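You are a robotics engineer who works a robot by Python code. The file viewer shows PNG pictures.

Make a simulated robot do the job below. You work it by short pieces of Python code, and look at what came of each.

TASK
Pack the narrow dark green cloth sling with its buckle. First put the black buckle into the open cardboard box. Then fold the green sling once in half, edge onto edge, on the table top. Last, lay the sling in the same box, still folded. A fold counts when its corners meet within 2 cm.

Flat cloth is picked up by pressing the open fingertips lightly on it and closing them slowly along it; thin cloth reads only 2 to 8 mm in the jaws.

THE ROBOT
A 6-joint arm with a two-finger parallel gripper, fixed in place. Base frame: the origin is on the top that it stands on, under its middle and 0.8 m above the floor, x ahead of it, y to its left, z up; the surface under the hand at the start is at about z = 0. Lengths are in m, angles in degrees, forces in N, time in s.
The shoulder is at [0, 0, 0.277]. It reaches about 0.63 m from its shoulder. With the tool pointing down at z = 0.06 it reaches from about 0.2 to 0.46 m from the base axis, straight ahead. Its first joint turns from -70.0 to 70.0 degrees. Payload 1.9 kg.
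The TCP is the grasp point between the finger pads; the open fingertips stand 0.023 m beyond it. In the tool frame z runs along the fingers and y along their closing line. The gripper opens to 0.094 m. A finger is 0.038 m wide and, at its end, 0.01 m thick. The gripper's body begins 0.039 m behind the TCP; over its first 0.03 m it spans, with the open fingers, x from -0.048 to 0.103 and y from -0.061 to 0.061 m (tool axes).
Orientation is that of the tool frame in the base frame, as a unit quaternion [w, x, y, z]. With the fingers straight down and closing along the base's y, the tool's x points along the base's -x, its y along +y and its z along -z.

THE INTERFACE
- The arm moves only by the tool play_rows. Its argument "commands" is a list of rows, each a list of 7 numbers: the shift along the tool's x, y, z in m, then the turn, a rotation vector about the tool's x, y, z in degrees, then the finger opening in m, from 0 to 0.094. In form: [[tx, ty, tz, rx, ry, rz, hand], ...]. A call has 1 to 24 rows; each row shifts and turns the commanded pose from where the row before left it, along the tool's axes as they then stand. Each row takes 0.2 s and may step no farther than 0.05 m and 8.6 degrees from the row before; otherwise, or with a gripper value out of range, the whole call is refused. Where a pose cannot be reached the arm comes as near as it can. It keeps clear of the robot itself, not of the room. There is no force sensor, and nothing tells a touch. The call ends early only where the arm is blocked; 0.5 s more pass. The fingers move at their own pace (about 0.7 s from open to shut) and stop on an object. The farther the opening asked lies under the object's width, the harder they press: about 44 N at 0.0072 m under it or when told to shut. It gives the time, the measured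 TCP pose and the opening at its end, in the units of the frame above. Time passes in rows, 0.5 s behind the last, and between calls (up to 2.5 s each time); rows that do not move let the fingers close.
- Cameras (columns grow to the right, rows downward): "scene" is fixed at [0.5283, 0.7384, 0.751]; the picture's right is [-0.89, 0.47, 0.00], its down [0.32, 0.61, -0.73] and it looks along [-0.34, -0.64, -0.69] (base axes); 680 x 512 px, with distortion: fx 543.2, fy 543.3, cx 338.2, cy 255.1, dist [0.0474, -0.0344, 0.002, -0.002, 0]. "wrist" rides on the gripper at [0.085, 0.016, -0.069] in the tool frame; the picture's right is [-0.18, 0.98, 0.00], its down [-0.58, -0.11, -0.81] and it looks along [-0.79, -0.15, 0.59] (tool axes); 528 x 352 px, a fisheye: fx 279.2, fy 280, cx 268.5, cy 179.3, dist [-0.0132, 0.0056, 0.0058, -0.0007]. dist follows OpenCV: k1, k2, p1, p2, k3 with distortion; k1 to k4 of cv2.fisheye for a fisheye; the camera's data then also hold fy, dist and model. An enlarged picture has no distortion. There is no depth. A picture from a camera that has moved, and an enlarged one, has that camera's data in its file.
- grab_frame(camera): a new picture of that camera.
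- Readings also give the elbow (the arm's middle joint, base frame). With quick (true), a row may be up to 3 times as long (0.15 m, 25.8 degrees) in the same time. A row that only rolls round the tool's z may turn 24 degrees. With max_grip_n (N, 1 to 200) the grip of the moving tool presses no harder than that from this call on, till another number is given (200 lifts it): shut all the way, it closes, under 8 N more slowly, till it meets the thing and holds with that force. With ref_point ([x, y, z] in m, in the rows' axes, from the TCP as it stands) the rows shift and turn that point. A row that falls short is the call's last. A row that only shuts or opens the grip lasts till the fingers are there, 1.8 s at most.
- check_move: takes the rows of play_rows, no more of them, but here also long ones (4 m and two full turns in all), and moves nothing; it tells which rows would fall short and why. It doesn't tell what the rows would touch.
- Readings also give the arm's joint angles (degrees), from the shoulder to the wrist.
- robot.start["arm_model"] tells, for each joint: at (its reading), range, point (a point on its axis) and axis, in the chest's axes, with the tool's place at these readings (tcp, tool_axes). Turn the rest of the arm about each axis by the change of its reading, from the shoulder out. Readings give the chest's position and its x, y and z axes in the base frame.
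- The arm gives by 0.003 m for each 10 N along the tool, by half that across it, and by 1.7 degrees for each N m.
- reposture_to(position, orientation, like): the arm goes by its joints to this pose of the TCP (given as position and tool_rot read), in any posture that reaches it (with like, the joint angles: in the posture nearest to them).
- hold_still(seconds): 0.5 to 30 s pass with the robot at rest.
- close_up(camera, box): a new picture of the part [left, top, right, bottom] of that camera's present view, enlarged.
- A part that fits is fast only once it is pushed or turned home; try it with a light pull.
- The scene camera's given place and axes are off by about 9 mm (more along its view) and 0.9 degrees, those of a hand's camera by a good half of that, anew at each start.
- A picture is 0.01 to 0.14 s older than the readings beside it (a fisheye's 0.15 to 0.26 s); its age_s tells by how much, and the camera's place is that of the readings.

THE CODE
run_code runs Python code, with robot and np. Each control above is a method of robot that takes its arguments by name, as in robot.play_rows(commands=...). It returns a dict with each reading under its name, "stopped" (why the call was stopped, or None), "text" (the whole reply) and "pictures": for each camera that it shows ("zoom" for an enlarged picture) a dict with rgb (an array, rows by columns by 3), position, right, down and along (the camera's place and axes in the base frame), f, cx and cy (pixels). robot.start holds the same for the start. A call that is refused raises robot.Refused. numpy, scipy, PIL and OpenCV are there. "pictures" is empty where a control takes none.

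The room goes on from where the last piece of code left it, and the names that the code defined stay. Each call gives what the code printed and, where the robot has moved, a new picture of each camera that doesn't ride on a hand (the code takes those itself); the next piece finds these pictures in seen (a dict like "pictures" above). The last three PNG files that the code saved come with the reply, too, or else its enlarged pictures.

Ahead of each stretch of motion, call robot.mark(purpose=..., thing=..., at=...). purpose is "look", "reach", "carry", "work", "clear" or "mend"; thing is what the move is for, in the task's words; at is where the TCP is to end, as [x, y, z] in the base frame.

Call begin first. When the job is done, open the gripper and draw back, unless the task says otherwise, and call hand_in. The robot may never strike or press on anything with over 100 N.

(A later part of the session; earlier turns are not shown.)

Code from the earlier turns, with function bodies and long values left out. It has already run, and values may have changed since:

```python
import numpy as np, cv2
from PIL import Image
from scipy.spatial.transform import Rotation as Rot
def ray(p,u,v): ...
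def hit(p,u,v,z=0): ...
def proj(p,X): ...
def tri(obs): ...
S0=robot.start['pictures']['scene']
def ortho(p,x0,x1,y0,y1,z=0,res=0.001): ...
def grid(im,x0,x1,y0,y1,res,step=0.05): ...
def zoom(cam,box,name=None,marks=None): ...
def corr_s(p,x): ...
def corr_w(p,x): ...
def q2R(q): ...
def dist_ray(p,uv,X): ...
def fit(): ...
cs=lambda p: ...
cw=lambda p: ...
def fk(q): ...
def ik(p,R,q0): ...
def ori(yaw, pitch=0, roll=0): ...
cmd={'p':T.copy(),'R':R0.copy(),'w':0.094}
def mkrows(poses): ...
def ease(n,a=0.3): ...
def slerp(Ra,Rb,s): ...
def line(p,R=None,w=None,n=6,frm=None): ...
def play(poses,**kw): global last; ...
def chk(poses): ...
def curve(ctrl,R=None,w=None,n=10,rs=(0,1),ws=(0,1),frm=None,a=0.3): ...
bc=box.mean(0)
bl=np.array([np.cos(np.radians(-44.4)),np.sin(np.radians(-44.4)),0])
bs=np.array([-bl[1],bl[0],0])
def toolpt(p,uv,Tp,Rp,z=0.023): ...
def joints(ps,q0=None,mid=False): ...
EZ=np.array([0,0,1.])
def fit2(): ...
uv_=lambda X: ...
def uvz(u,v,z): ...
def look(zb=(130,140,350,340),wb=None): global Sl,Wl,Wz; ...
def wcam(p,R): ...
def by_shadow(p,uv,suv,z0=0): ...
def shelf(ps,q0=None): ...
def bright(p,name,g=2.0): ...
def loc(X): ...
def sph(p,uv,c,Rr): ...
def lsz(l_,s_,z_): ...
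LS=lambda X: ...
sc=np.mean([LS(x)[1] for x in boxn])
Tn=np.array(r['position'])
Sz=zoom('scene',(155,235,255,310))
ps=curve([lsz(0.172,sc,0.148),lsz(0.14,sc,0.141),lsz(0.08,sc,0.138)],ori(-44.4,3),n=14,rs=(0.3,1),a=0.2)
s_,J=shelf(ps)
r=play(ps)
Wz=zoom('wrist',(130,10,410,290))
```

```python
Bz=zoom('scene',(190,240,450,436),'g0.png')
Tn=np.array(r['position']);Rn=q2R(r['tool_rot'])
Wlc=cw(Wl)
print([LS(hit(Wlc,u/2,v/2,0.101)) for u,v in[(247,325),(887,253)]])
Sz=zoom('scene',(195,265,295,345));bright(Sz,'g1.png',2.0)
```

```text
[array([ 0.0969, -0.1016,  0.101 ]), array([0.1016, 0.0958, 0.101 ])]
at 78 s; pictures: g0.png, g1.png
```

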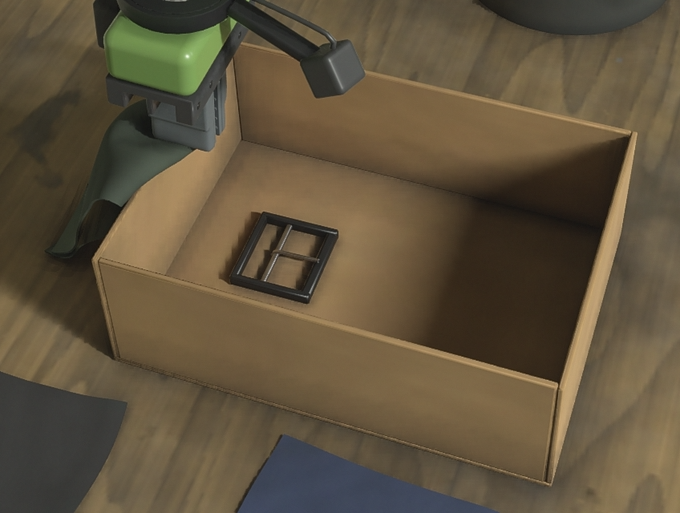

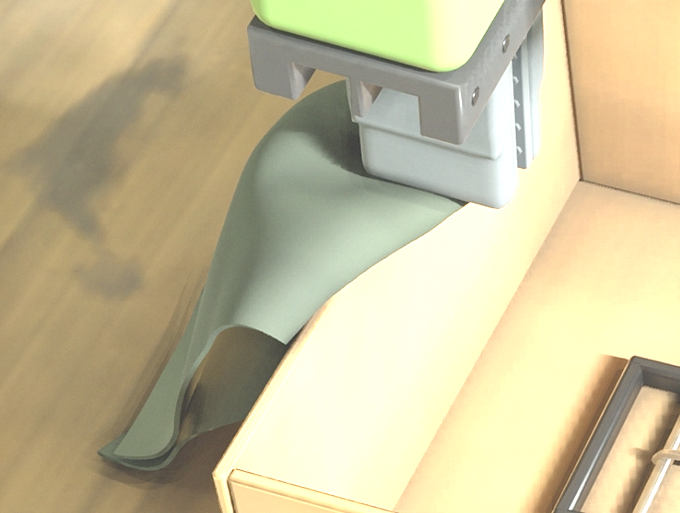

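```python
Bzc=cs(Bz)
bx=[LS(hit(Bzc,u,v,0.101)) for u,v in [(93,259),(557,384),(637,132)]];print(bx)
print('buckle',[LS(hit(Bzc,u,v,0.012)) for u,v in [(262,211),(339,230),(309,296),(231,276)]])
q0=r['joint angles']
for l_,z_,pt in [(0.13,0.2,10),(0.13,0.25,15),(0.125,0.29,15),(0.125,0.29,20),(0.07,0.295,5),(0.0,0.28,-20),(-0.01,0.25,-40),(-0.02,0.22,-55),(-0.02,0.2,-65),(-0.02,0.2,-75),(-0.04,0.2,-75),(-0.06,0.12,-55),(-0.12,0.06,-35),(-0.135,0.04,-20)]:
    s_,J=shelf([(lsz(l_,sc,z_),ori(-44.4,pt),0)],q0);q0=J[0][:7];print(l_,z_,pt,J[0].round(1),J[0][7].round(4),s_)
```

```text
[array([0.1006, 0.0965, 0.101 ]), array([-0.173 ,  0.0978,  0.101 ]), array([-0.1797, -0.0982,  0.101 ])]
buckle [array([ 0.0542, -0.0356,  0.012 ]), array([-0.0009, -0.0358,  0.012 ]), array([-0.0006,  0.0214,  0.012 ]), array([0.0531, 0.0217, 0.012 ])]
0.13 0.2 10 [-19.2  51.1   0.   61.7 -30.8  74.4  47.    0. ] 0.0 [0.081]
0.13 0.25 15 [-21.   46.4   0.   57.7 -38.4  83.1  45.8   0. ] 0.0 [0.053]
0.125 0.29 15 [-21.6  45.2   0.   48.9 -42.9  95.8  38.8   0. ] 0.0 [0.037]
0.125 0.29 20 [-23.5  43.3   0.   53.9 -45.8  90.3  44.7   0. ] 0.0 [0.051]
0.07 0.295 5 [-25.1  41.8   0.   52.7 -35.9 100.9  38.8   0. ] 0.0 [0.06]
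0.0 0.28 -20 [-24.9  42.1   0.   58.9 -14.2 104.5  34.    0. ] 0.0 [0.065]
-0.01 0.25 -40 [-19.6  49.6   0.   60.8   0.1 109.2  22.3   0. ] 0.0 [0.071]
-0.02 0.22 -55 [-17.2  57.7   0.   61.7   8.5 114.2  12.4   0. ] 0.0 [0.102]
-0.02 0.2 -65 [-15.5  65.3   0.   58.4  10.5 121.7   4.8   0. ] 0.0 [0.114]
-0.02 0.2 -75 [-14.4  70.8   0.   54.1   9.8 133.2  -2.5   0. ] 0.0 [0.127]
-0.04 0.2 -75 [-16.7  68.1   0.   60.6  14.5 127.1  -0.9   0. ] 0.0 [0.127]
-0.06 0.12 -55 [-22.3  68.2   0.   69.8  22.5  93.1  11.    0. ] 0.0 [0.144]
-0.12 0.06 -35 [-36.7  66.8   0.   81.5  32.8  57.7  27.6   0. ] 0.0 [0.189]
-0.135 0.04 -20 [-44.9  66.1   0.   83.5  24.7  41.9  48.5   0. ] 0.0 [0.219]
at 78 s; pictures: none, as the robot has not moved
```

```python
ps=curve([lsz(0.122,sc,0.15),lsz(0.135,sc,0.21),lsz(0.128,sc,0.292)],ori(-44.4,15),n=11,rs=(0.1,0.9),a=0.25)
s_,J=shelf(ps);print(s_,J[:,7].max())
robot.mark(purpose='mend',thing='green sling',at=[float(x) for x in ps[-1][0]])
r=play(ps)
look(zb=(140,130,380,400))
bright(Sl,'g0.png',1.5)
```

```text
[0.119 0.112 0.105 0.097 0.084 0.069 0.057 0.047 0.04  0.034 0.033] 2.68031226555092e-08
t 81.1 pos [0.4067, 0.1144, 0.291] err [-0.0018 -0.0022 -0.001 ] rot err [0.04 0.11 0.32] w 0.0039 q [-21.1, 45.5, 0.0, 47.9, -43.1, 96.6, 37.4] stopped None
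at 83 s; pictures: scene, w0.png, g0.png
```

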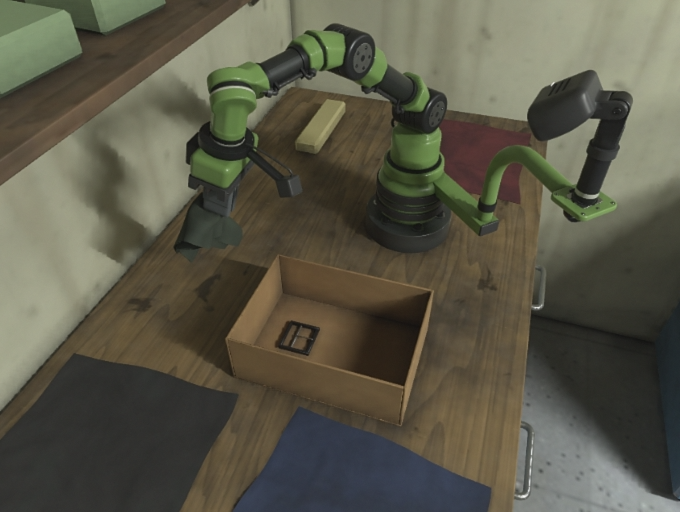

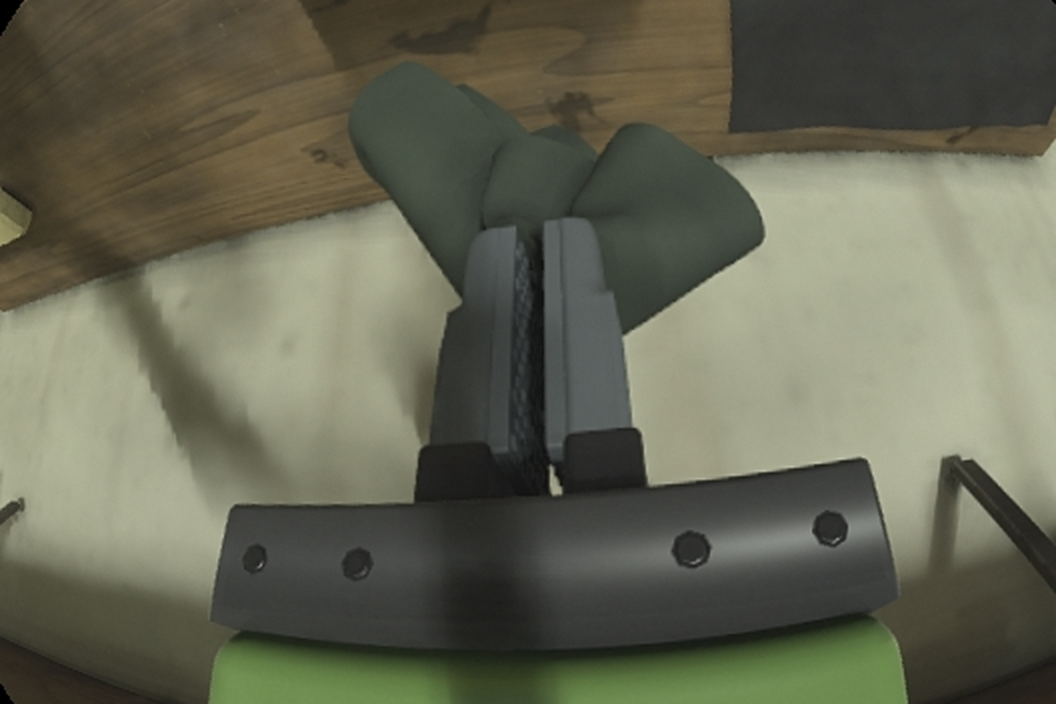

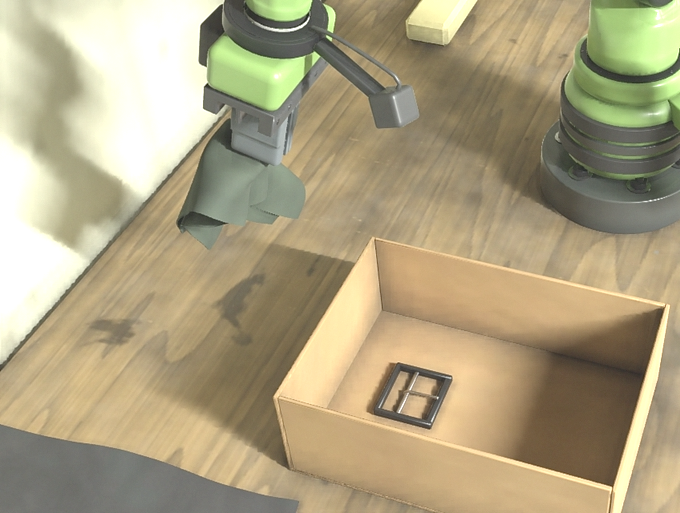

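```python
ps=curve([lsz(0.07,sc,0.30),lsz(-0.02,sc,0.295),lsz(-0.025,sc,0.245)],ori(-44.4,-70),n=18,rs=(0.05,1.0),a=0.2)
s_,J=shelf(ps);print(s_,J[:,7].max(),J[-1].round(1));chk(ps)
for p_,j in zip(ps,J):print(LS(p_[0]),j.round(0))
```

```text
[0.036 0.042 0.042 0.041 0.037 0.031 0.025 0.018 0.015 0.015 0.021 0.034
 0.052 0.073 0.091 0.098 0.102 0.103] 1.1986701784564802e-08 [-15.5  61.4   0.   57.8   9.  131.4   3.3   0. ]
n 18 max step 0.0119 7.26
every row is in reach
[ 0.1252 -0.0008  0.2924] [-22.  45.   0.  48. -43.  97.  38.   0.]
[ 0.1179 -0.0008  0.2933] [-22.  44.   0.  50. -43.  96.  39.   0.]
[ 0.1073 -0.0008  0.2946] [-23.  44.   0.  49. -41.  99.  38.   0.]
[ 0.0955 -0.0008  0.2958] [-23.  44.   0.  48. -39. 103.  35.   0.]
[ 0.0836 -0.0008  0.2967] [-22.  45.   0.  46. -36. 107.  32.   0.]
[ 0.0717 -0.0008  0.2975] [-21.  46.   0.  44. -33. 112.  29.   0.]
[ 0.0597 -0.0008  0.2979] [-20.  47.   0.  42. -30. 117.  26.   0.]
[ 0.0478 -0.0008  0.2981] [-19.  48.   0.  41. -26. 122.  23.   0.]
[ 0.0358 -0.0008  0.2979] [-19.  50.   0.  41. -22. 126.  21.   0.]
[ 0.0239 -0.0008  0.2974] [-18.  50.   0.  42. -17. 128.  19.   0.]
[ 0.0121 -0.0008  0.2956] [-17.  51.   0.  44. -12. 130.  17.   0.]
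[ 0.001  -0.0008  0.2914] [-17.  52.   0.  48.  -6. 130.  16.   0.]
[-0.0087 -0.0008  0.2844] [-16.  53.   0.  51.  -1. 129.  14.   0.]
[-0.0161 -0.0008  0.2751] [-16.  55.   0.  54.   3. 129.  11.   0.]
[-0.021  -0.0008  0.2643] [-16.  57.   0.  56.   6. 130.   8.   0.]
[-0.0236 -0.0008  0.2543] [-16.  59.   0.  57.   8. 131.   5.   0.]
[-0.0247 -0.0008  0.2473] [-15.  61.   0.  58.   9. 131.   4.   0.]
[-0.025  -0.0008  0.245 ] [-15.  61.   0.  58.   9. 131.   3.   0.]
at 84 s; pictures: scene
```

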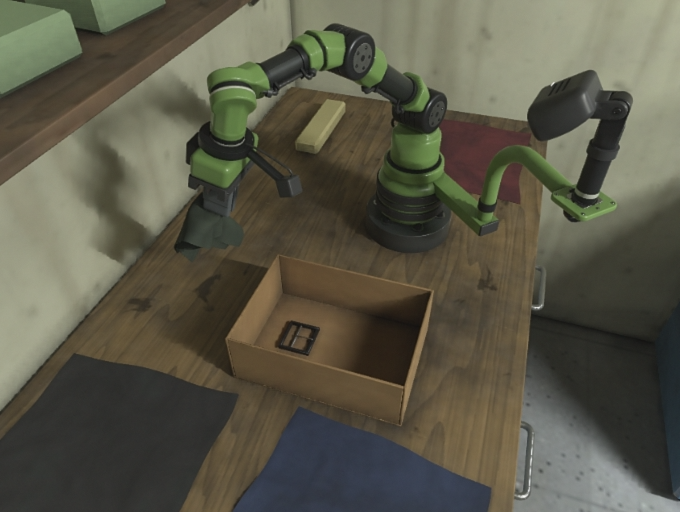

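```python
ps=curve([lsz(0.06,sc,0.293),lsz(-0.04,sc,0.285),lsz(-0.04,sc,0.24)],ori(-44.4,-70),n=20,rs=(0.2,1.0),a=0.2)
s_,J=shelf(ps);print(s_,J[:,7].max(),J[-1].round(1));chk(ps)
assert s_.min()>0.03
robot.mark(purpose='carry',thing='green sling',at=[float(x) for x in lsz(-0.135,sc,0.04)])
r=play(ps)
look(zb=(220,170,420,370))
bright(Sl,'g0.png',1.5)
Wz=zoom('wrist',(130,10,410,290));bright(Wz,'g1.png',1.4)
```

```text
[0.035 0.042 0.051 0.062 0.071 0.071 0.068 0.062 0.054 0.046 0.04  0.037
 0.04  0.05  0.066 0.086 0.099 0.104 0.107 0.107] 4.945213703470393e-08 [-17.2  60.    0.   62.5  12.8 126.3   4.6   0. ]
n 20 max step 0.0115 7.76
every row is in reach
t 88.2 pos [0.2873, 0.2336, 0.2399] err [-0.0012 -0.0006 -0.0001] rot err [-0.15 -0.19 -0.18] w 0.0039 q [-17.2, 59.6, 0.0, 63.4, 13.2, 125.4, 4.6] stopped None
at 90 s; pictures: scene, w0.png, g0.png, g1.png
```

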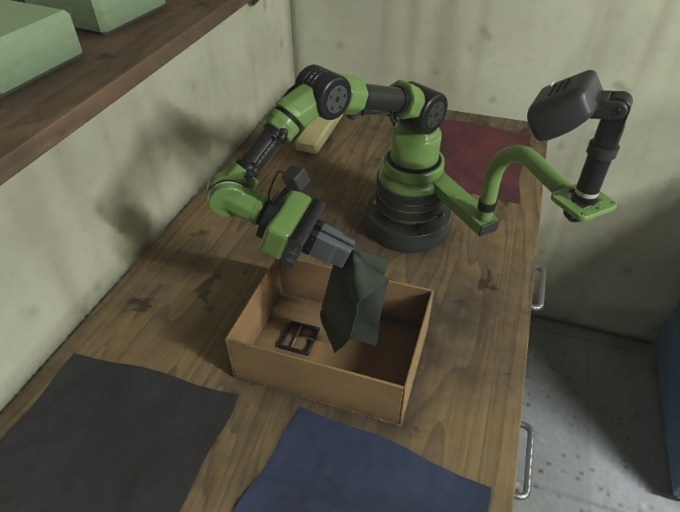

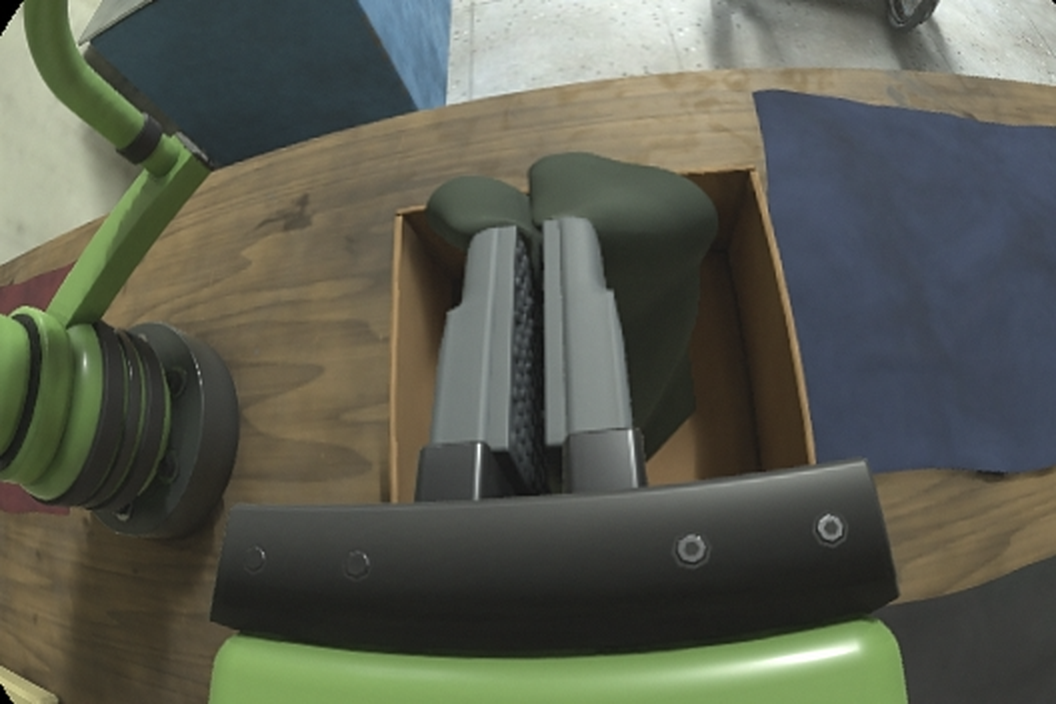

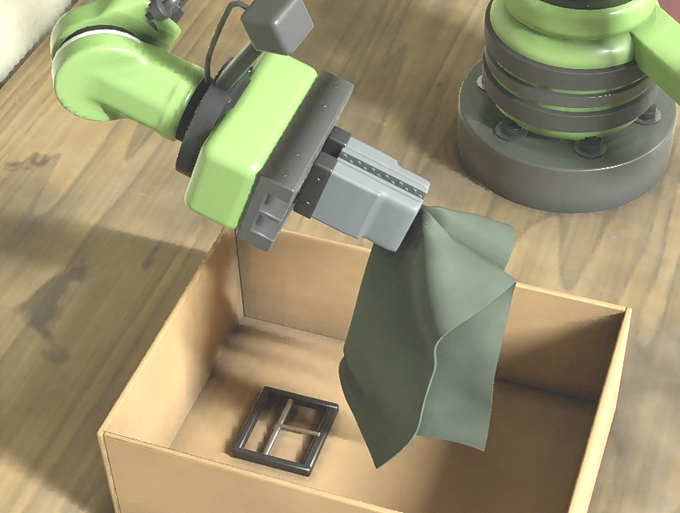

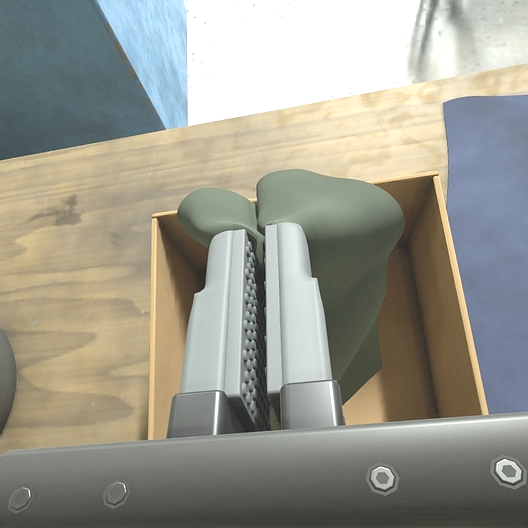

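```python
Tn=np.array(r['position']);Rn=q2R(r['tool_rot'])
Slc=cs(Sl);Wzc=cw(Wz)
X,e=tri([(Slc,378,467),(Wzc,382,370)]);print('B',LS(X),e)
for nm,uv in dict(foldnear=(515,280),foldfar=(515,228),C=(485,450),Cedge=(420,435),front=(340,370),kink=(437,345)).items():
    print(nm)
    for s_ in (0.06,0.04,0.02,0,-0.02,-0.04):
        d=ray(Slc,*uv);t=(s_-LS(Slc['position'])[1])/(d@bs);X=Slc['position']+t*d
        print('   ',LS(X),proj(Wzc,X).round(),'dist to clamp',np.linalg.norm(X-(Tn+Rn@[0.005,0,0.02])).round(3))
Sz=zoom('scene',(290,240,440,360));bright(Sz,'g0.png',2.0)
```

```text
B [-0.054   0.0481  0.0685] [0.0024 0.0024]
foldnear
    [-0.1326  0.06    0.2645] [[458. -64.]] dist to clamp 0.098
    [-0.1288  0.04    0.2442] [[375.  37.]] dist to clamp 0.08
    [-0.1251  0.02    0.2238] [[315. 109.]] dist to clamp 0.069
    [-0.1213  0.      0.2034] [[271. 164.]] dist to clamp 0.069
    [-0.1176 -0.02    0.183 ] [[236. 206.]] dist to clamp 0.081
    [-0.1138 -0.04    0.1626] [[208. 240.]] dist to clamp 0.099
foldfar
    [-0.1305  0.06    0.2988] [[ 515. -277.]] dist to clamp 0.111
    [-0.1267  0.04    0.2799] [[ 391. -102.]] dist to clamp 0.089
    [-0.1228  0.02    0.2609] [[310.  13.]] dist to clamp 0.07
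    [-0.119   0.      0.2419] [[254.  93.]] dist to clamp 0.058
    [-0.1152 -0.02    0.223 ] [[211. 153.]] dist to clamp 0.059
    [-0.1113 -0.04    0.204 ] [[179. 199.]] dist to clamp 0.072
C
    [-0.1236  0.06    0.1273] [[393. 227.]] dist to clamp 0.141
    [-0.1195  0.04    0.1012] [[356. 258.]] dist to clamp 0.154
    [-0.1154  0.02    0.075 ] [[326. 283.]] dist to clamp 0.173
    [-0.1112 -0.      0.0489] [[301. 304.]] dist to clamp 0.195
    [-0.1071 -0.02    0.0227] [[280. 322.]] dist to clamp 0.221
    [-0.103  -0.04   -0.0034] [[262. 337.]] dist to clamp 0.248
Cedge
    [-0.0858  0.06    0.1262] [[404. 289.]] dist to clamp 0.13
    [-0.0801  0.04    0.1   ] [[365. 317.]] dist to clamp 0.145
    [-0.0744  0.02    0.0738] [[334. 340.]] dist to clamp 0.166
    [-0.0687 -0.      0.0476] [[307. 359.]] dist to clamp 0.19
    [-0.063  -0.02    0.0214] [[285. 375.]] dist to clamp 0.217
    [-0.0573 -0.04   -0.0048] [[267. 388.]] dist to clamp 0.245
front
    [-0.0391  0.06    0.1655] [[438. 359.]] dist to clamp 0.098
    [-0.0315  0.04    0.1409] [[386. 388.]] dist to clamp 0.11
    [-0.0238  0.02    0.1164] [[345. 411.]] dist to clamp 0.129
    [-0.0162 -0.      0.0918] [[312. 430.]] dist to clamp 0.153
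    [-0.0085 -0.02    0.0673] [[285. 446.]] dist to clamp 0.179
    [-0.0008 -0.04    0.0427] [[262. 458.]] dist to clamp 0.208
kink
    [-0.0941  0.06    0.2044] [[434. 195.]] dist to clamp 0.078
    [-0.0888  0.04    0.1815] [[376. 244.]] dist to clamp 0.075
    [-0.0834  0.02    0.1586] [[331. 281.]] dist to clamp 0.085
    [-0.078  -0.      0.1357] [[295. 311.]] dist to clamp 0.103
    [-0.0727 -0.02    0.1127] [[267. 335.]] dist to clamp 0.127
    [-0.0673 -0.04    0.0898] [[243. 355.]] dist to clamp 0.153
at 90 s; pictures: g0.png
```

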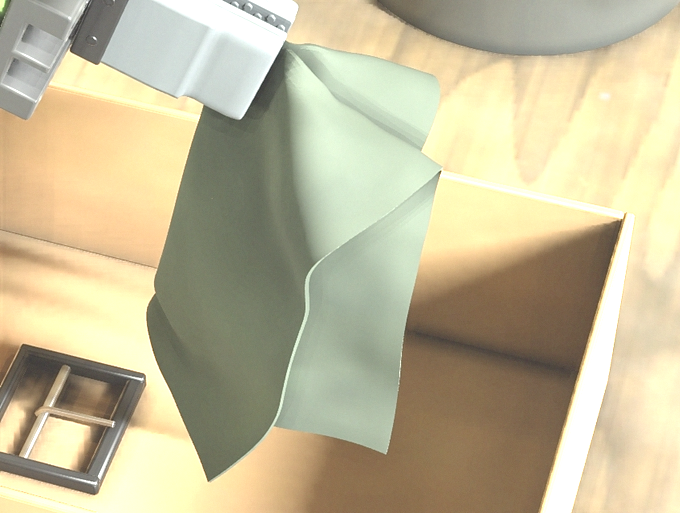

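```python
Wlc=cw(Wl);Sn=cs(seen['scene'])
Xe,e=tri([(Wlc,192/2,152/2),(Sn,489,228)]);print('bracket end',Xe,e,np.degrees(np.arctan2(Xe[1],Xe[0])))
Xr,e=tri([(Wlc,140/2,140/2),(Sn,487,207)]);print('ring',Xr,e)
nb=np.cross(Xe,EZ);nb/=np.linalg.norm(nb)
for nm,uv in dict(arch=(520,152),plat=(585,205),joint=(616,104),head=(562,105),headtip=(535,125)).items():
    d=ray(Sn,*uv);t=-(Sn['position']@nb)/(d@nb);print(nm,Sn['position']+t*d)
def boxpts(x,y,z,n=5):return np.array([[a,b,c] for a in np.linspace(*x,n) for b in np.linspace(*y,n) for c in np.linspace(*z,n)])
ang=np.linspace(0,2*np.pi,24,endpoint=False)
HP=np.concatenate([boxpts((-.048,-.025),(-.022,.022),(-.088,-.039),7),boxpts((-.026,.026),(-.06,.06),(-.088,-.039),7),boxpts((-.019,.019),(-.035,.035),(-.039,.023)),
 [[.044*np.cos(a),.044*np.sin(a),zz] for a in ang for zz in(-.085,-.094,-.103)],[[.035*np.cos(a),.035*np.sin(a),zz] for a in ang for zz in np.linspace(-.1,-.15,6)],
 [[.052*np.cos(a)*np.cos(b),.052*np.sin(a)*np.cos(b),-.167+.052*np.sin(b)] for a in ang for b in np.linspace(-1.2,1.2,7)],boxpts((.078,.113),(.002,.034),(-.092,-.059),3),boxpts((.04,.08),(.004,.022),(-.098,-.08),3)])
BOX=dict(l0=-0.177,l1=0.100,s0=-0.099,s1=0.097)
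def boxclear(p,R):
    X=p+HP@R.T;l_=(X-bc)@bl;s_=(X-bc)@bs;z_=X[:,2];o=[];b=BOX;t=0.005
    for la,lb,sa,sb in[(b['l0'],b['l0']+t,b['s0'],b['s1']),(b['l1']-t,b['l1'],b['s0'],b['s1']),(b['l0'],b['l1'],b['s0'],b['s0']+t),(b['l0'],b['l1'],b['s1']-t,b['s1'])]:
        o.append(np.sqrt(np.maximum(0,np.maximum(la-l_,l_-lb))**2+np.maximum(0,np.maximum(sa-s_,s_-sb))**2+np.maximum(0,z_-0.102)**2).min())
    return np.round(o,3)
q0=r['joint angles']
for l_,z_,pt in [(-0.08,0.288,-70),(-0.2,0.288,-70),(-0.23,0.24,-70),(-0.2,0.19,-70),(-0.12,0.17,-70),(-0.07,0.13,-62),(-0.03,0.1,-50),(-0.01,0.08,-40),(0.0,0.07,-35),(0.0,0.06,-25),(0.015,0.055,-15)]:
    p_,R_=lsz(l_,sc,z_),ori(-44.4,pt)
    s_,J=shelf([(p_,R_,0)],q0);q0=J[0][:7];print(l_,z_,pt,p_,J[0].round(0),J[0][7].round(4),s_,boxclear(p_,R_))
```

```text
bracket end [-0.0319  0.2029  0.1313] [0.0003 0.0003] 98.93119430623527
ring [-0.0313  0.1874  0.1695] [0.0012 0.0012]
arch [-0.0353  0.2247  0.2983]
plat [-0.0547  0.3479  0.274 ]
joint [-0.0532  0.3387  0.4255]
head [-0.0423  0.2691  0.3949]
headtip [-0.0373  0.2374  0.3501]
-0.08 0.288 -70 [0.2599 0.2622 0.288 ] [-22.  50.   0.  69.  18. 123.  11.   0.] 0.0 [0.11] [0.178 0.187 0.17  0.17 ]
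-0.2 0.288 -70 [0.1742 0.3461 0.288 ] [-40.  43.   0.  84.  40.  99.  23.   0.] 0.0 [0.174] [0.156 0.228 0.17  0.17 ]
-0.23 0.24 -70 [0.1528 0.3671 0.24  ] [-44.  49.   0.  87.  48.  91.  18.   0.] 0.0 [0.193] [0.106 0.206 0.128 0.128]
-0.2 0.19 -70 [0.1742 0.3461 0.19  ] [-40.  58.   0.  86.  45.  93.  10.   0.] 0.0 [0.185] [0.062 0.148 0.084 0.084]
-0.12 0.17 -70 [0.2314 0.2902 0.17  ] [-28.  64.   0.  77.  32. 103.   5.   0.] 0.0 [0.151] [0.056 0.086 0.066 0.066]
-0.07 0.13 -62 [0.2671 0.2552 0.13  ] [-22.  70.   0.  69.  24. 100.   7.   0.] 0.0 [0.147] [0.08  0.056 0.041 0.04 ]
-0.03 0.1 -50 [0.2957 0.2272 0.1   ] [-20.  72.   0.  64.  18.  92.  13.   0.] 0.0 [0.145] [0.112 0.032 0.033 0.033]
-0.01 0.08 -40 [0.3099 0.2132 0.08  ] [-20.  71.   0.  65.  15.  82.  18.   0.] 0.0 [0.145] [0.133 0.019 0.033 0.033]
0.0 0.07 -35 [0.3171 0.2062 0.07  ] [-20.  71.   0.  65.  13.  77.  22.   0.] 0.0 [0.146] [0.139 0.011 0.033 0.033]
0.0 0.06 -25 [0.3171 0.2062 0.06  ] [-23.  69.   0.  71.  11.  64.  31.   0.] 0.0 [0.147] [0.112 0.02  0.033 0.033]
0.015 0.055 -15 [0.3278 0.1957 0.055 ] [-25.  67.   0.  73.   5.  55.  40.   0.] 0.0 [0.148] [0.101 0.017 0.033 0.033]
at 90 s; pictures: none, as the robot has not moved
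```

```python
ps=curve([lsz(-0.05,sc,0.292),lsz(-0.14,sc,0.295),lsz(-0.235,sc,0.29),lsz(-0.235,sc,0.198),lsz(-0.135,sc,0.182)],n=21,a=0.2)
for p_ in ps:print(LS(p_[0]))
s_,J=shelf(ps);print(s_.min(),J[:,7].max());chk(ps)
r=play(ps)
look(zb=(280,220,520,440))
bright(Sl,'g0.png',1.5)
Wz=zoom('wrist',(130,10,410,290));bright(Wz,'g1.png',1.4)
```

```text
[-0.0409 -0.0008  0.2442]
[-0.0441 -0.0008  0.2554]
[-0.0517 -0.0008  0.2708]
[-0.066  -0.0008  0.2852]
[-0.0857 -0.0008  0.2926]
[-0.1069 -0.0008  0.2938]
[-0.1281 -0.0008  0.2941]
[-0.1493 -0.0008  0.2939]
[-0.1706 -0.0008  0.2933]
[-0.1917 -0.0008  0.2922]
[-0.2122 -0.0008  0.2869]
[-0.2279 -0.0008  0.273 ]
[-0.2345 -0.0008  0.2531]
[-0.2332 -0.0008  0.232 ]
[-0.2217 -0.0008  0.2144]
[-0.2044 -0.0008  0.2023]
[-0.1849 -0.0008  0.1939]
[-0.1655 -0.0008  0.1882]
[-0.1492 -0.0008  0.1845]
[-0.1385 -0.0008  0.1826]
[-0.135  -0.0008  0.182 ]
0.102 1.5546264478594517e-08
n 21 max step 0.0212 0.0
every row is in reach
t 94.2 pos [0.22, 0.2979, 0.1808] err [-0.0006 -0.0028 -0.0012] rot err [0.05 0.21 0.12] w 0.0039 q [-29.5, 61.1, 0.0, 80.5, 34.1, 101.2, 5.6] stopped None
at 94 s; pictures: scene, w0.png, g0.png, g1.png
```

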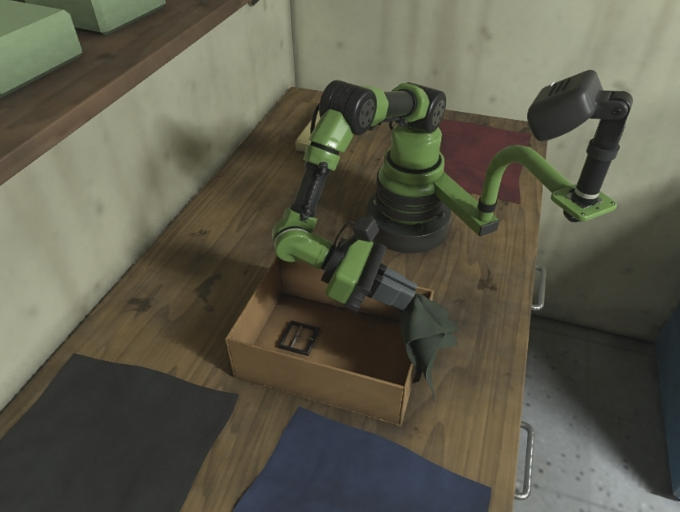

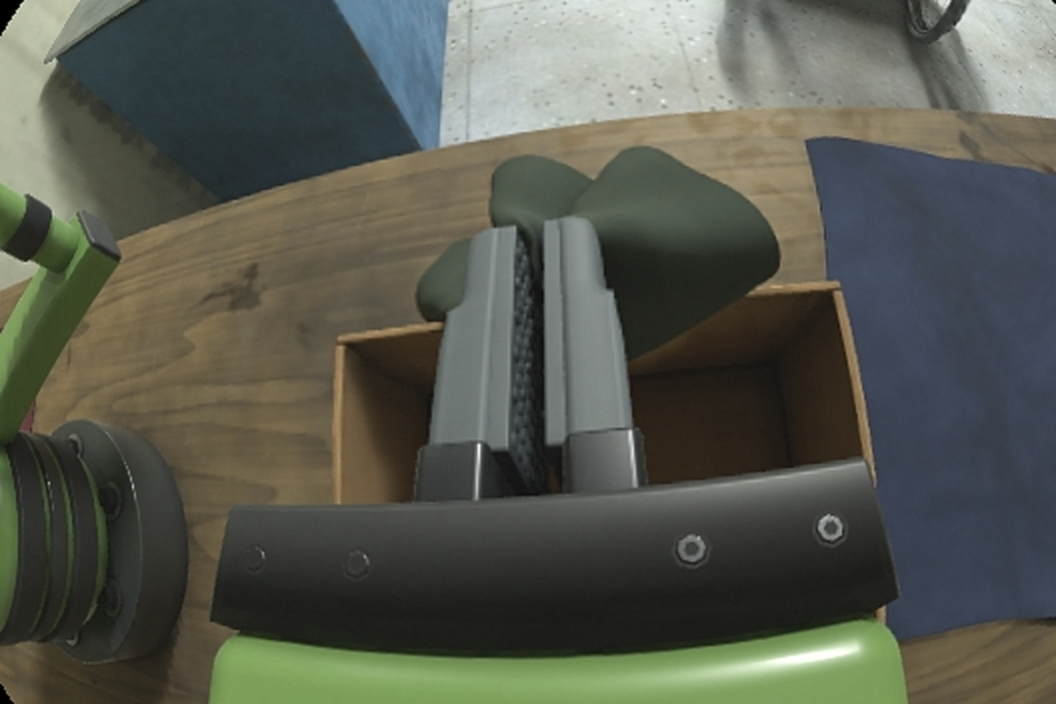

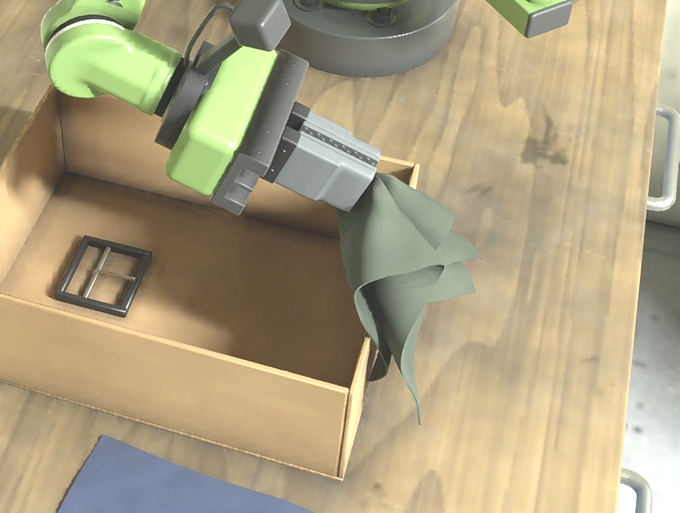

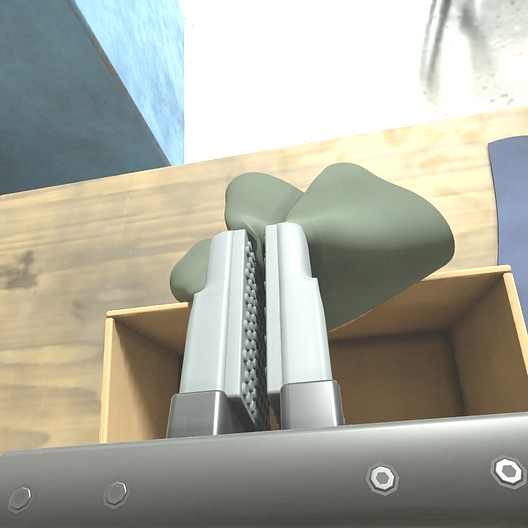

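```python
ps=curve([lsz(-0.095,sc-0.002,0.16),lsz(-0.055,sc-0.004,0.12)],ori(-44.4,-58),n=9,a=0.25)
print([boxclear(p_[0],p_[1]).min() for p_ in ps],joints(ps)[:,7].max())
r=play(ps)
look(zb=(270,240,490,420))
bright(Sl,'g0.png',1.7)
Wz=zoom('wrist',(130,10,410,290));bright(Wz,'g1.png',1.6)
```

```text
[np.float64(0.058), np.float64(0.059), np.float64(0.062), np.float64(0.058), np.float64(0.052), np.float64(0.046), np.float64(0.04), np.float64(0.035), np.float64(0.034)] 1.9531173439801098e-10
t 96.6 pos [0.2727, 0.2411, 0.1182] err [-0.0023 -0.0007 -0.0018] rot err [0.07 0.14 0.05] w 0.0039 q [-20.7, 69.5, 0.0, 69.7, 21.9, 96.5, 7.8] stopped None
at 97 s; pictures: scene, w0.png, g0.png, g1.png
```

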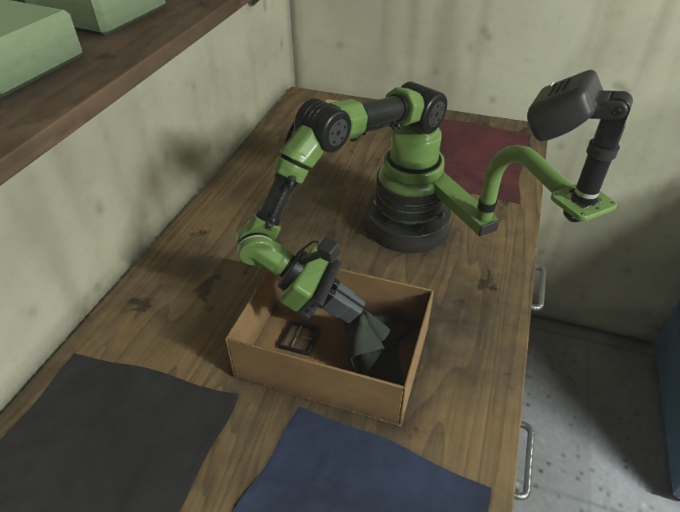

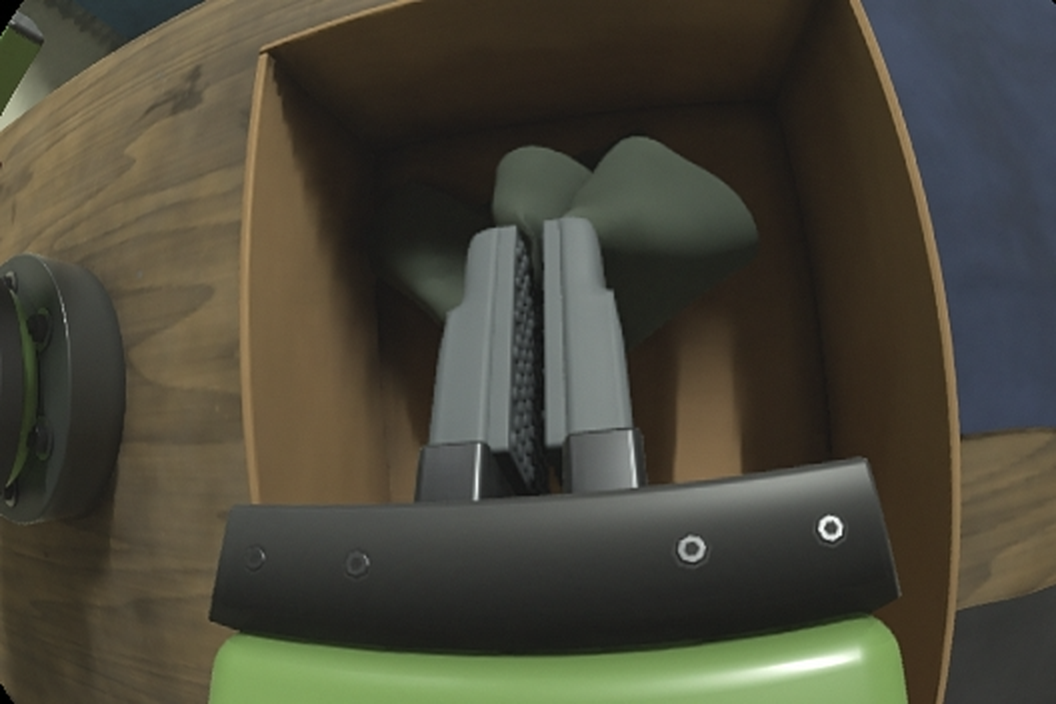

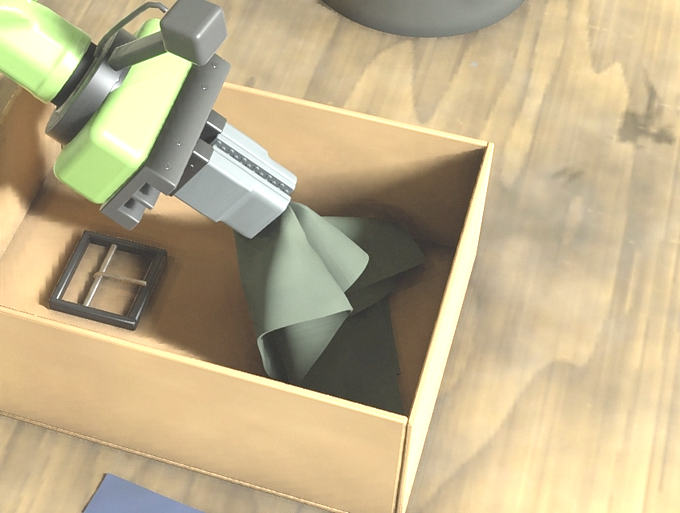

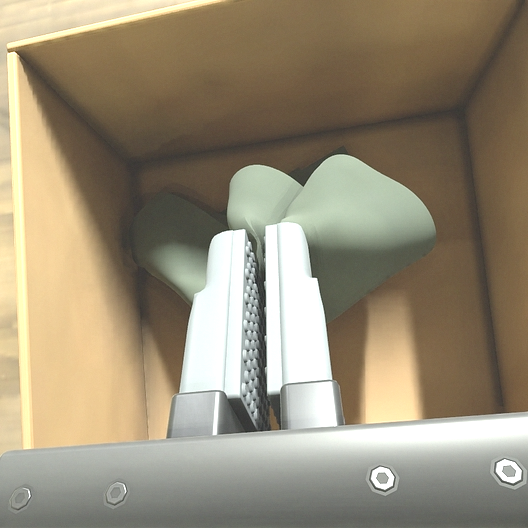

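```python
def gam(p,name,g=0.5,k=1.6):
    im=np.clip((p['rgb']/255.)**g*k-0.25,0,1);Image.fromarray((im*255).astype(np.uint8)).save(name)
Sz=zoom('scene',(330,298,430,388));gam(Sz,'g0.png',0.6,2.6)
Wz=zoom('wrist',(175,30,335,190));gam(Wz,'g1.png',0.6,2.4)
Szc=cs(Sz);Wzc=cw(Wz)
```

```text
at 97 s; pictures: g0.png, g1.png
```

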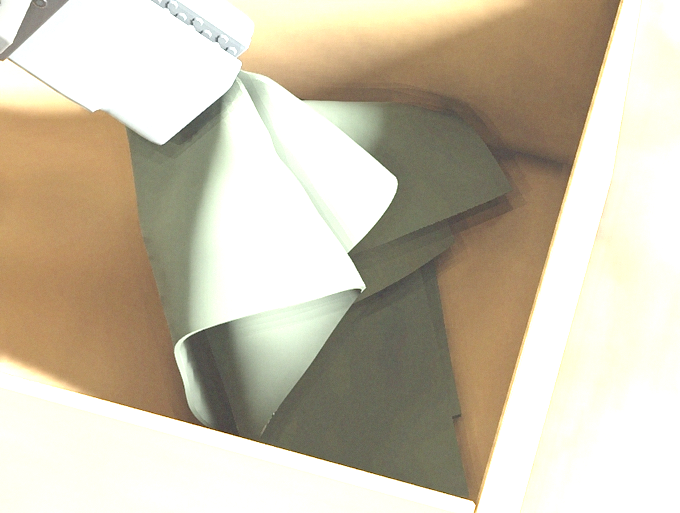

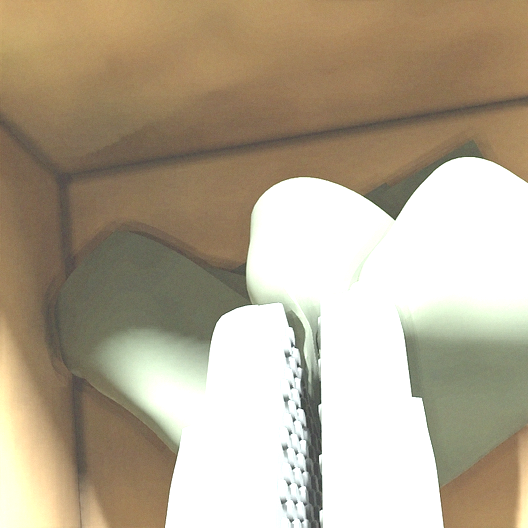

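```python
Tn=np.array(r['position']);Rn=q2R(r['tool_rot']);clamp=Tn+Rn@[0.005,0,0.02]
print('clamp',LS(clamp))
for nm,a,b in [('c1',(510,192),(135,231)),('c1b',(510,192),(205,262)),('c2',(453,235),(215,270)),('c3',(470,500),(475,141)),('c4',(460,415),(385,185)),('small wing',(397,185),(300,178)),('near wing',(362,290),(465,157)),('crease',(465,120),(62,290))]:
    X,e=tri([(Szc,*a),(Wzc,*b)]);print(nm,LS(X),e,np.linalg.norm(X-clamp).round(3))
for uv in [(510,192),(453,235),(430,265),(460,415),(470,500)]:
    print(uv,[(LS(hit(Szc,*uv,zz)),proj(Wzc,hit(Szc,*uv,zz)).round()[0]) for zz in(0.007,0.02,0.035)])
```

```text
clamp [-0.0758 -0.0069  0.1119]
c1 [-0.1513 -0.0718  0.0117] [0.0025 0.0025] 0.141
c1b [-0.1449 -0.0569  0.018 ] [0.0129 0.0129] 0.127
c2 [-0.1372 -0.0497  0.0112] [0.004 0.004] 0.125
c3 [-0.1638  0.031   0.0027] [0.0011 0.0011] 0.145
c4 [-0.155   0.004   0.0031] [0.0009 0.0009] 0.135
small wing [-0.1267 -0.0127  0.0753] [0.0022 0.0022] 0.063
near wing [-0.1263  0.0215  0.0715] [0.0013 0.0013] 0.071
crease [-0.1334 -0.0921  0.0176] [0.0009 0.0009] 0.14
(510, 192) [(array([-0.1521, -0.0783,  0.007 ]), array([113., 233.])), (array([-0.1533, -0.0675,  0.02  ]), array([130., 205.])), (array([-0.1547, -0.0551,  0.035 ]), array([152., 168.]))]
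(453, 235) [(array([-0.1393, -0.0568,  0.007 ]), array([185., 263.])), (array([-0.1407, -0.0465,  0.02  ]), array([205., 235.])), (array([-0.1424, -0.0345,  0.035 ]), array([232., 200.]))]
(430, 265) [(array([-0.1353, -0.0437,  0.007 ]), array([229., 269.])), (array([-0.1368, -0.0336,  0.02  ]), array([251., 241.])), (array([-0.1386, -0.0218,  0.035 ]), array([281., 206.]))]
(460, 415) [(array([-0.1559,  0.0061,  0.007 ]), array([389., 172.])), (array([-0.1571,  0.0153,  0.02  ]), array([419., 140.])), (array([-0.1584,  0.026 ,  0.035 ]), array([460.,  97.]))]
(470, 500) [(array([-0.165,  0.033,  0.007]), array([480., 125.])), (array([-0.166 ,  0.0418,  0.02  ]), array([515.,  90.])), (array([-0.1671,  0.052 ,  0.035 ]), array([562.,  44.]))]
at 97 s; pictures: none, as the robot has not moved
```

```python
def rotl(a):return Rot.from_rotvec(bl*np.radians(a)).as_matrix()
Rt=rotl(22)@ori(-48,-58)
ps=line(lsz(-0.052,0.03,0.132),Rt,n=6)
print([boxclear(p_[0],p_[1]).min() for p_ in ps],joints(ps)[:,7].max())
r=play(ps)
Wl=robot.grab_frame(camera='wrist')['pictures']['wrist'];gam(dict(rgb=cv2.resize(Wl['rgb'],(1056,704),interpolation=cv2.INTER_CUBIC)),'w0.png',0.6,1.8)
Sz=zoom('scene',(310,290,440,400));gam(Sz,'g0.png',0.6,2.2)
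Wz=zoom('wrist',(175,20,385,230));gam(Wz,'g1.png',0.6,2.1)
```

```text
[np.float64(0.036), np.float64(0.038), np.float64(0.039), np.float64(0.031), np.float64(0.026), np.float64(0.025)] 7.221352244333167e-08
t 98.4 pos [0.3001, 0.2641, 0.1312] err [-0.0014 -0.0005 -0.0008] rot err [-0.04 -0.05 -0.36] w 0.0038 q [-20.0, 68.0, 0.0, 72.5, 39.2, 88.0, -10.0] stopped None
at 98 s; pictures: scene, w0.png, g0.png, g1.png
```

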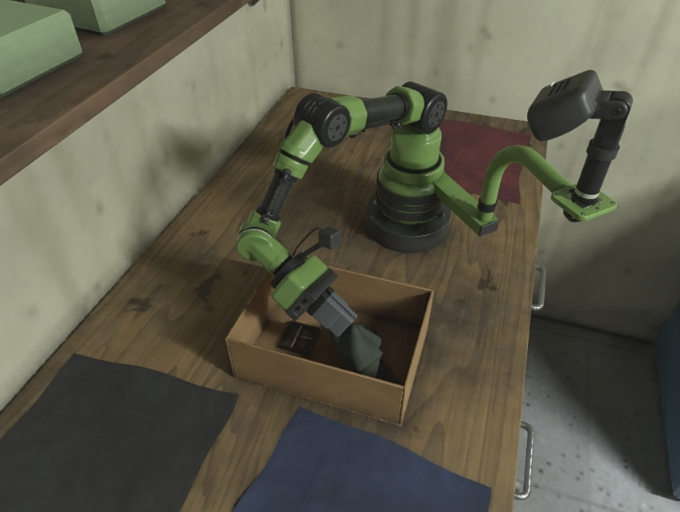

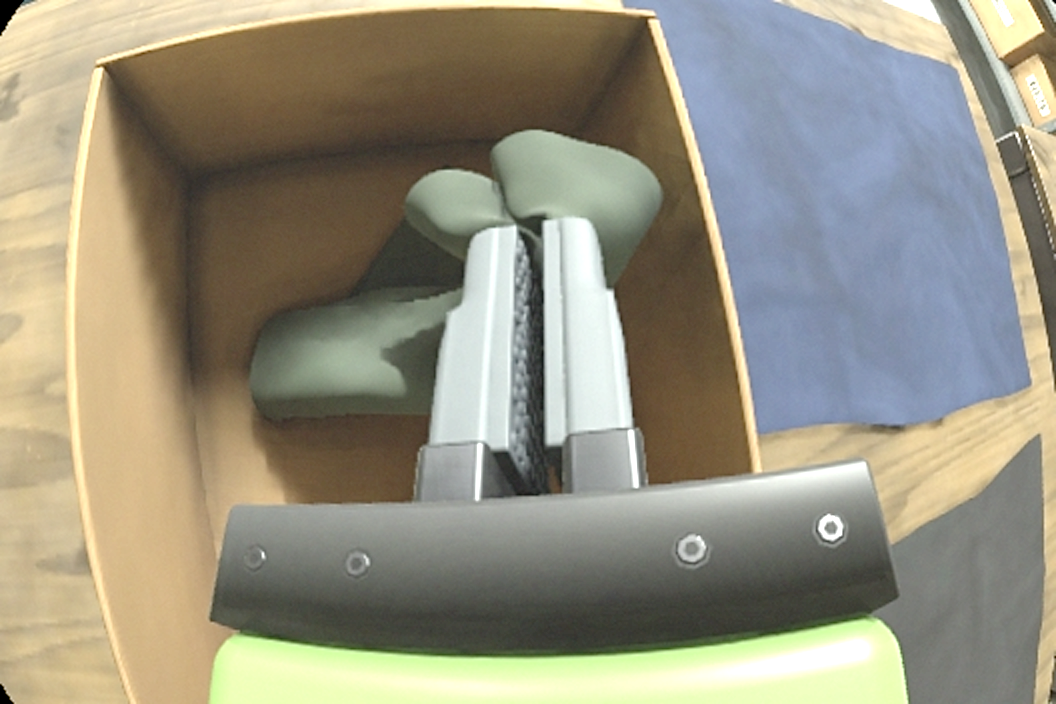

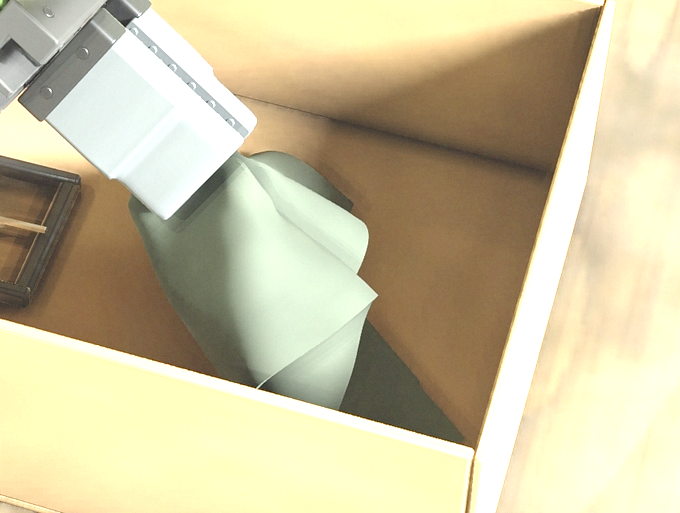

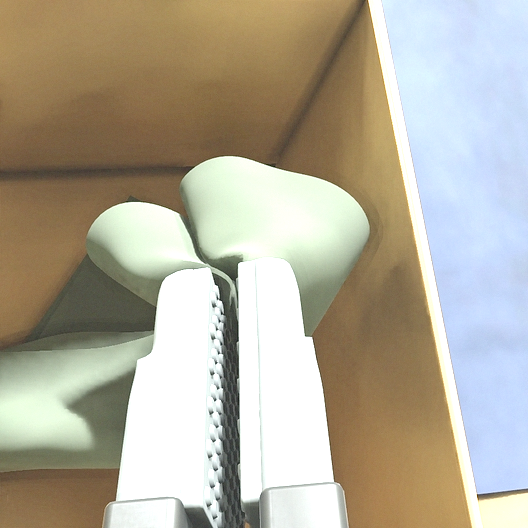

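```python
def seg(ctrl,keys,n,w=None,a=0.22,frm=None):
    # keys: list of (s, R) orientation key frames along the path
    base=curve(ctrl,n=n,w=w,a=a,frm=frm);S=ease(n,a);R0_=(frm[1] if frm else cmd['R']);ks=[(0,R0_)]+keys;out=[]
    for (p_,_,w_),s in zip(base,S):
        R_=ks[-1][1]
        for (sa,Ra),(sb,Rb) in zip(ks,ks[1:]):
            if s<=sb:R_=slerp(Ra,Rb,(s-sa)/(sb-sa));break
        out.append((p_,R_,w_))
    return out
p1=lsz(-0.06,0.0,0.29)
psA=seg([lsz(-0.07,0.005,0.2),lsz(-0.06,-0.01,0.30),[0.25,0.08,0.295],[0.25,-0.04,0.285],[0.26,-0.055,0.195]],[(0.15,ori(-44,-55)),(0.25,ori(-35,-48)),(0.55,ori(25,-38)),(0.9,ori(80,-38)),(1,ori(80,-38))],24,a=0.12)
s_,J=shelf(psA)
for p_,j,s in zip(psA,J,s_):print(p_[0],j.round(0),j[7].round(4),s,boxclear(p_[0],p_[1]).min(),'s',LS(p_[0])[1].round(3))
chk(psA)
print('yellow',hit(cs(S0),318,152),hit(cs(S0),297,148))
```

```text
[0.2987 0.2641 0.1383] [-20.  67.   0.  72.  37.  89.  -7.   0.] 0.0 0.135 0.03 s 0.028
[0.2921 0.2627 0.1542] [-21.  64.   0.  73.  33.  91.  -1.   0.] 0.0 0.13 0.044 s 0.022
[0.2844 0.2607 0.1754] [-22.  60.   0.  72.  26.  95.   7.   0.] 0.0 0.127 0.063 s 0.015
[0.2778 0.2582 0.1975] [-23.  57.   0.  70.  19. 101.  15.   0.] 0.0 0.126 0.083 s 0.009
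[0.2727 0.2552 0.22  ] [-24.  54.   0.  67.  13. 106.  17.   0.] 0.0 0.125 0.104 s 0.003
[0.2698 0.2517 0.2428] [-25.  52.   0.  64.   6. 112.  16.   0.] 0.0 0.115 0.125 s -0.001
[0.2687 0.2456 0.2651] [-26.  51.   0.  57.  -5. 124.  10.   0.] 0.0 0.097 0.143 s -0.007
[0.2668 0.2306 0.2825] [-26.  52.   0.  50. -20. 140.  -5.   0.] 0.0 0.083 0.156 s -0.019
[0.2644 0.2099 0.2924] [-26.  51.   0.  48. -36. 154. -23.   0.] 0.0 0.074 0.162 s -0.035
[0.2618 0.1872 0.2967] [-26.  49.   0.  50. -51. 163. -42.   0.] 0.0 0.07 0.165 s -0.053
[0.2593 0.1641 0.2976] [-25.  46.   0.  54. -58. 163. -52.   0.] 0.0 0.068 0.165 s -0.071
[0.2568 0.141  0.2968] [-25.  43.   0.  60. -59. 155. -56.   0.] 0.0 0.069 0.165 s -0.09
[0.2547 0.1178 0.2959] [-25.  39.   0.  67. -58. 146. -58.   0.] 0.0 0.071 0.164 s -0.108
[0.2529 0.0947 0.2949] [-24.  36.   0.  73. -58. 139. -61.   0.] 0.0 0.069 0.164 s -0.125
[0.2514 0.0715 0.2936] [-22.  33.   0.  79. -58. 131. -64.   0.] 0.0 0.067 0.166 s -0.143
[0.2505 0.0483 0.2921] [-21.  30.   0.  85. -59. 124. -66.   0.] 0.0 0.065 0.171 s -0.16
[0.25   0.0251 0.2904] [-19.  27.   0.  91. -59. 116. -69.   0.] 0.0 0.063 0.175 s -0.177
[0.2502 0.0023 0.2864] [-17.  24.   0.  97. -59. 107. -70.   0.] 0.0 0.062 0.178 s -0.193
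[ 0.2513 -0.0178  0.275 ] [-15.  23.   0. 103. -59.  97. -70.   0.] 0.0 0.066 0.176 s -0.207
[ 0.2531 -0.0331  0.2577] [-13.  22.   0. 110. -60.  85. -68.   0.] 0.0 0.077 0.166 s -0.217
[ 0.2554 -0.0437  0.2372] [-12.  24.   0. 115. -61.  76. -65.   0.] 0.0 0.091 0.15 s -0.223
[ 0.2577 -0.0506  0.2161] [-10.  27.   0. 116. -61.  70. -60.   0.] 0.0 0.089 0.133 s -0.226
[ 0.2594 -0.0541  0.2004] [-10.  30.   0. 117. -62.  67. -56.   0.] 0.0 0.088 0.121 s -0.227
[ 0.26  -0.055  0.195] [ -9.  31.   0. 117. -62.  66. -55.   0.] 0.0 0.087 0.117 s -0.227
n 24 max step 0.0233 9.24
would fall short: row 13, 14, 15, 16, 17, 18, 19, 20, 21 (row 13: the arm would meet the robot's body; short by 0.013 m and 5.0 degrees; another posture of the arm reaches the last pose)
yellow [ 0.0467 -0.3526  0.    ] [ 0.087  -0.3944  0.    ]
at 98 s; pictures: scene
```

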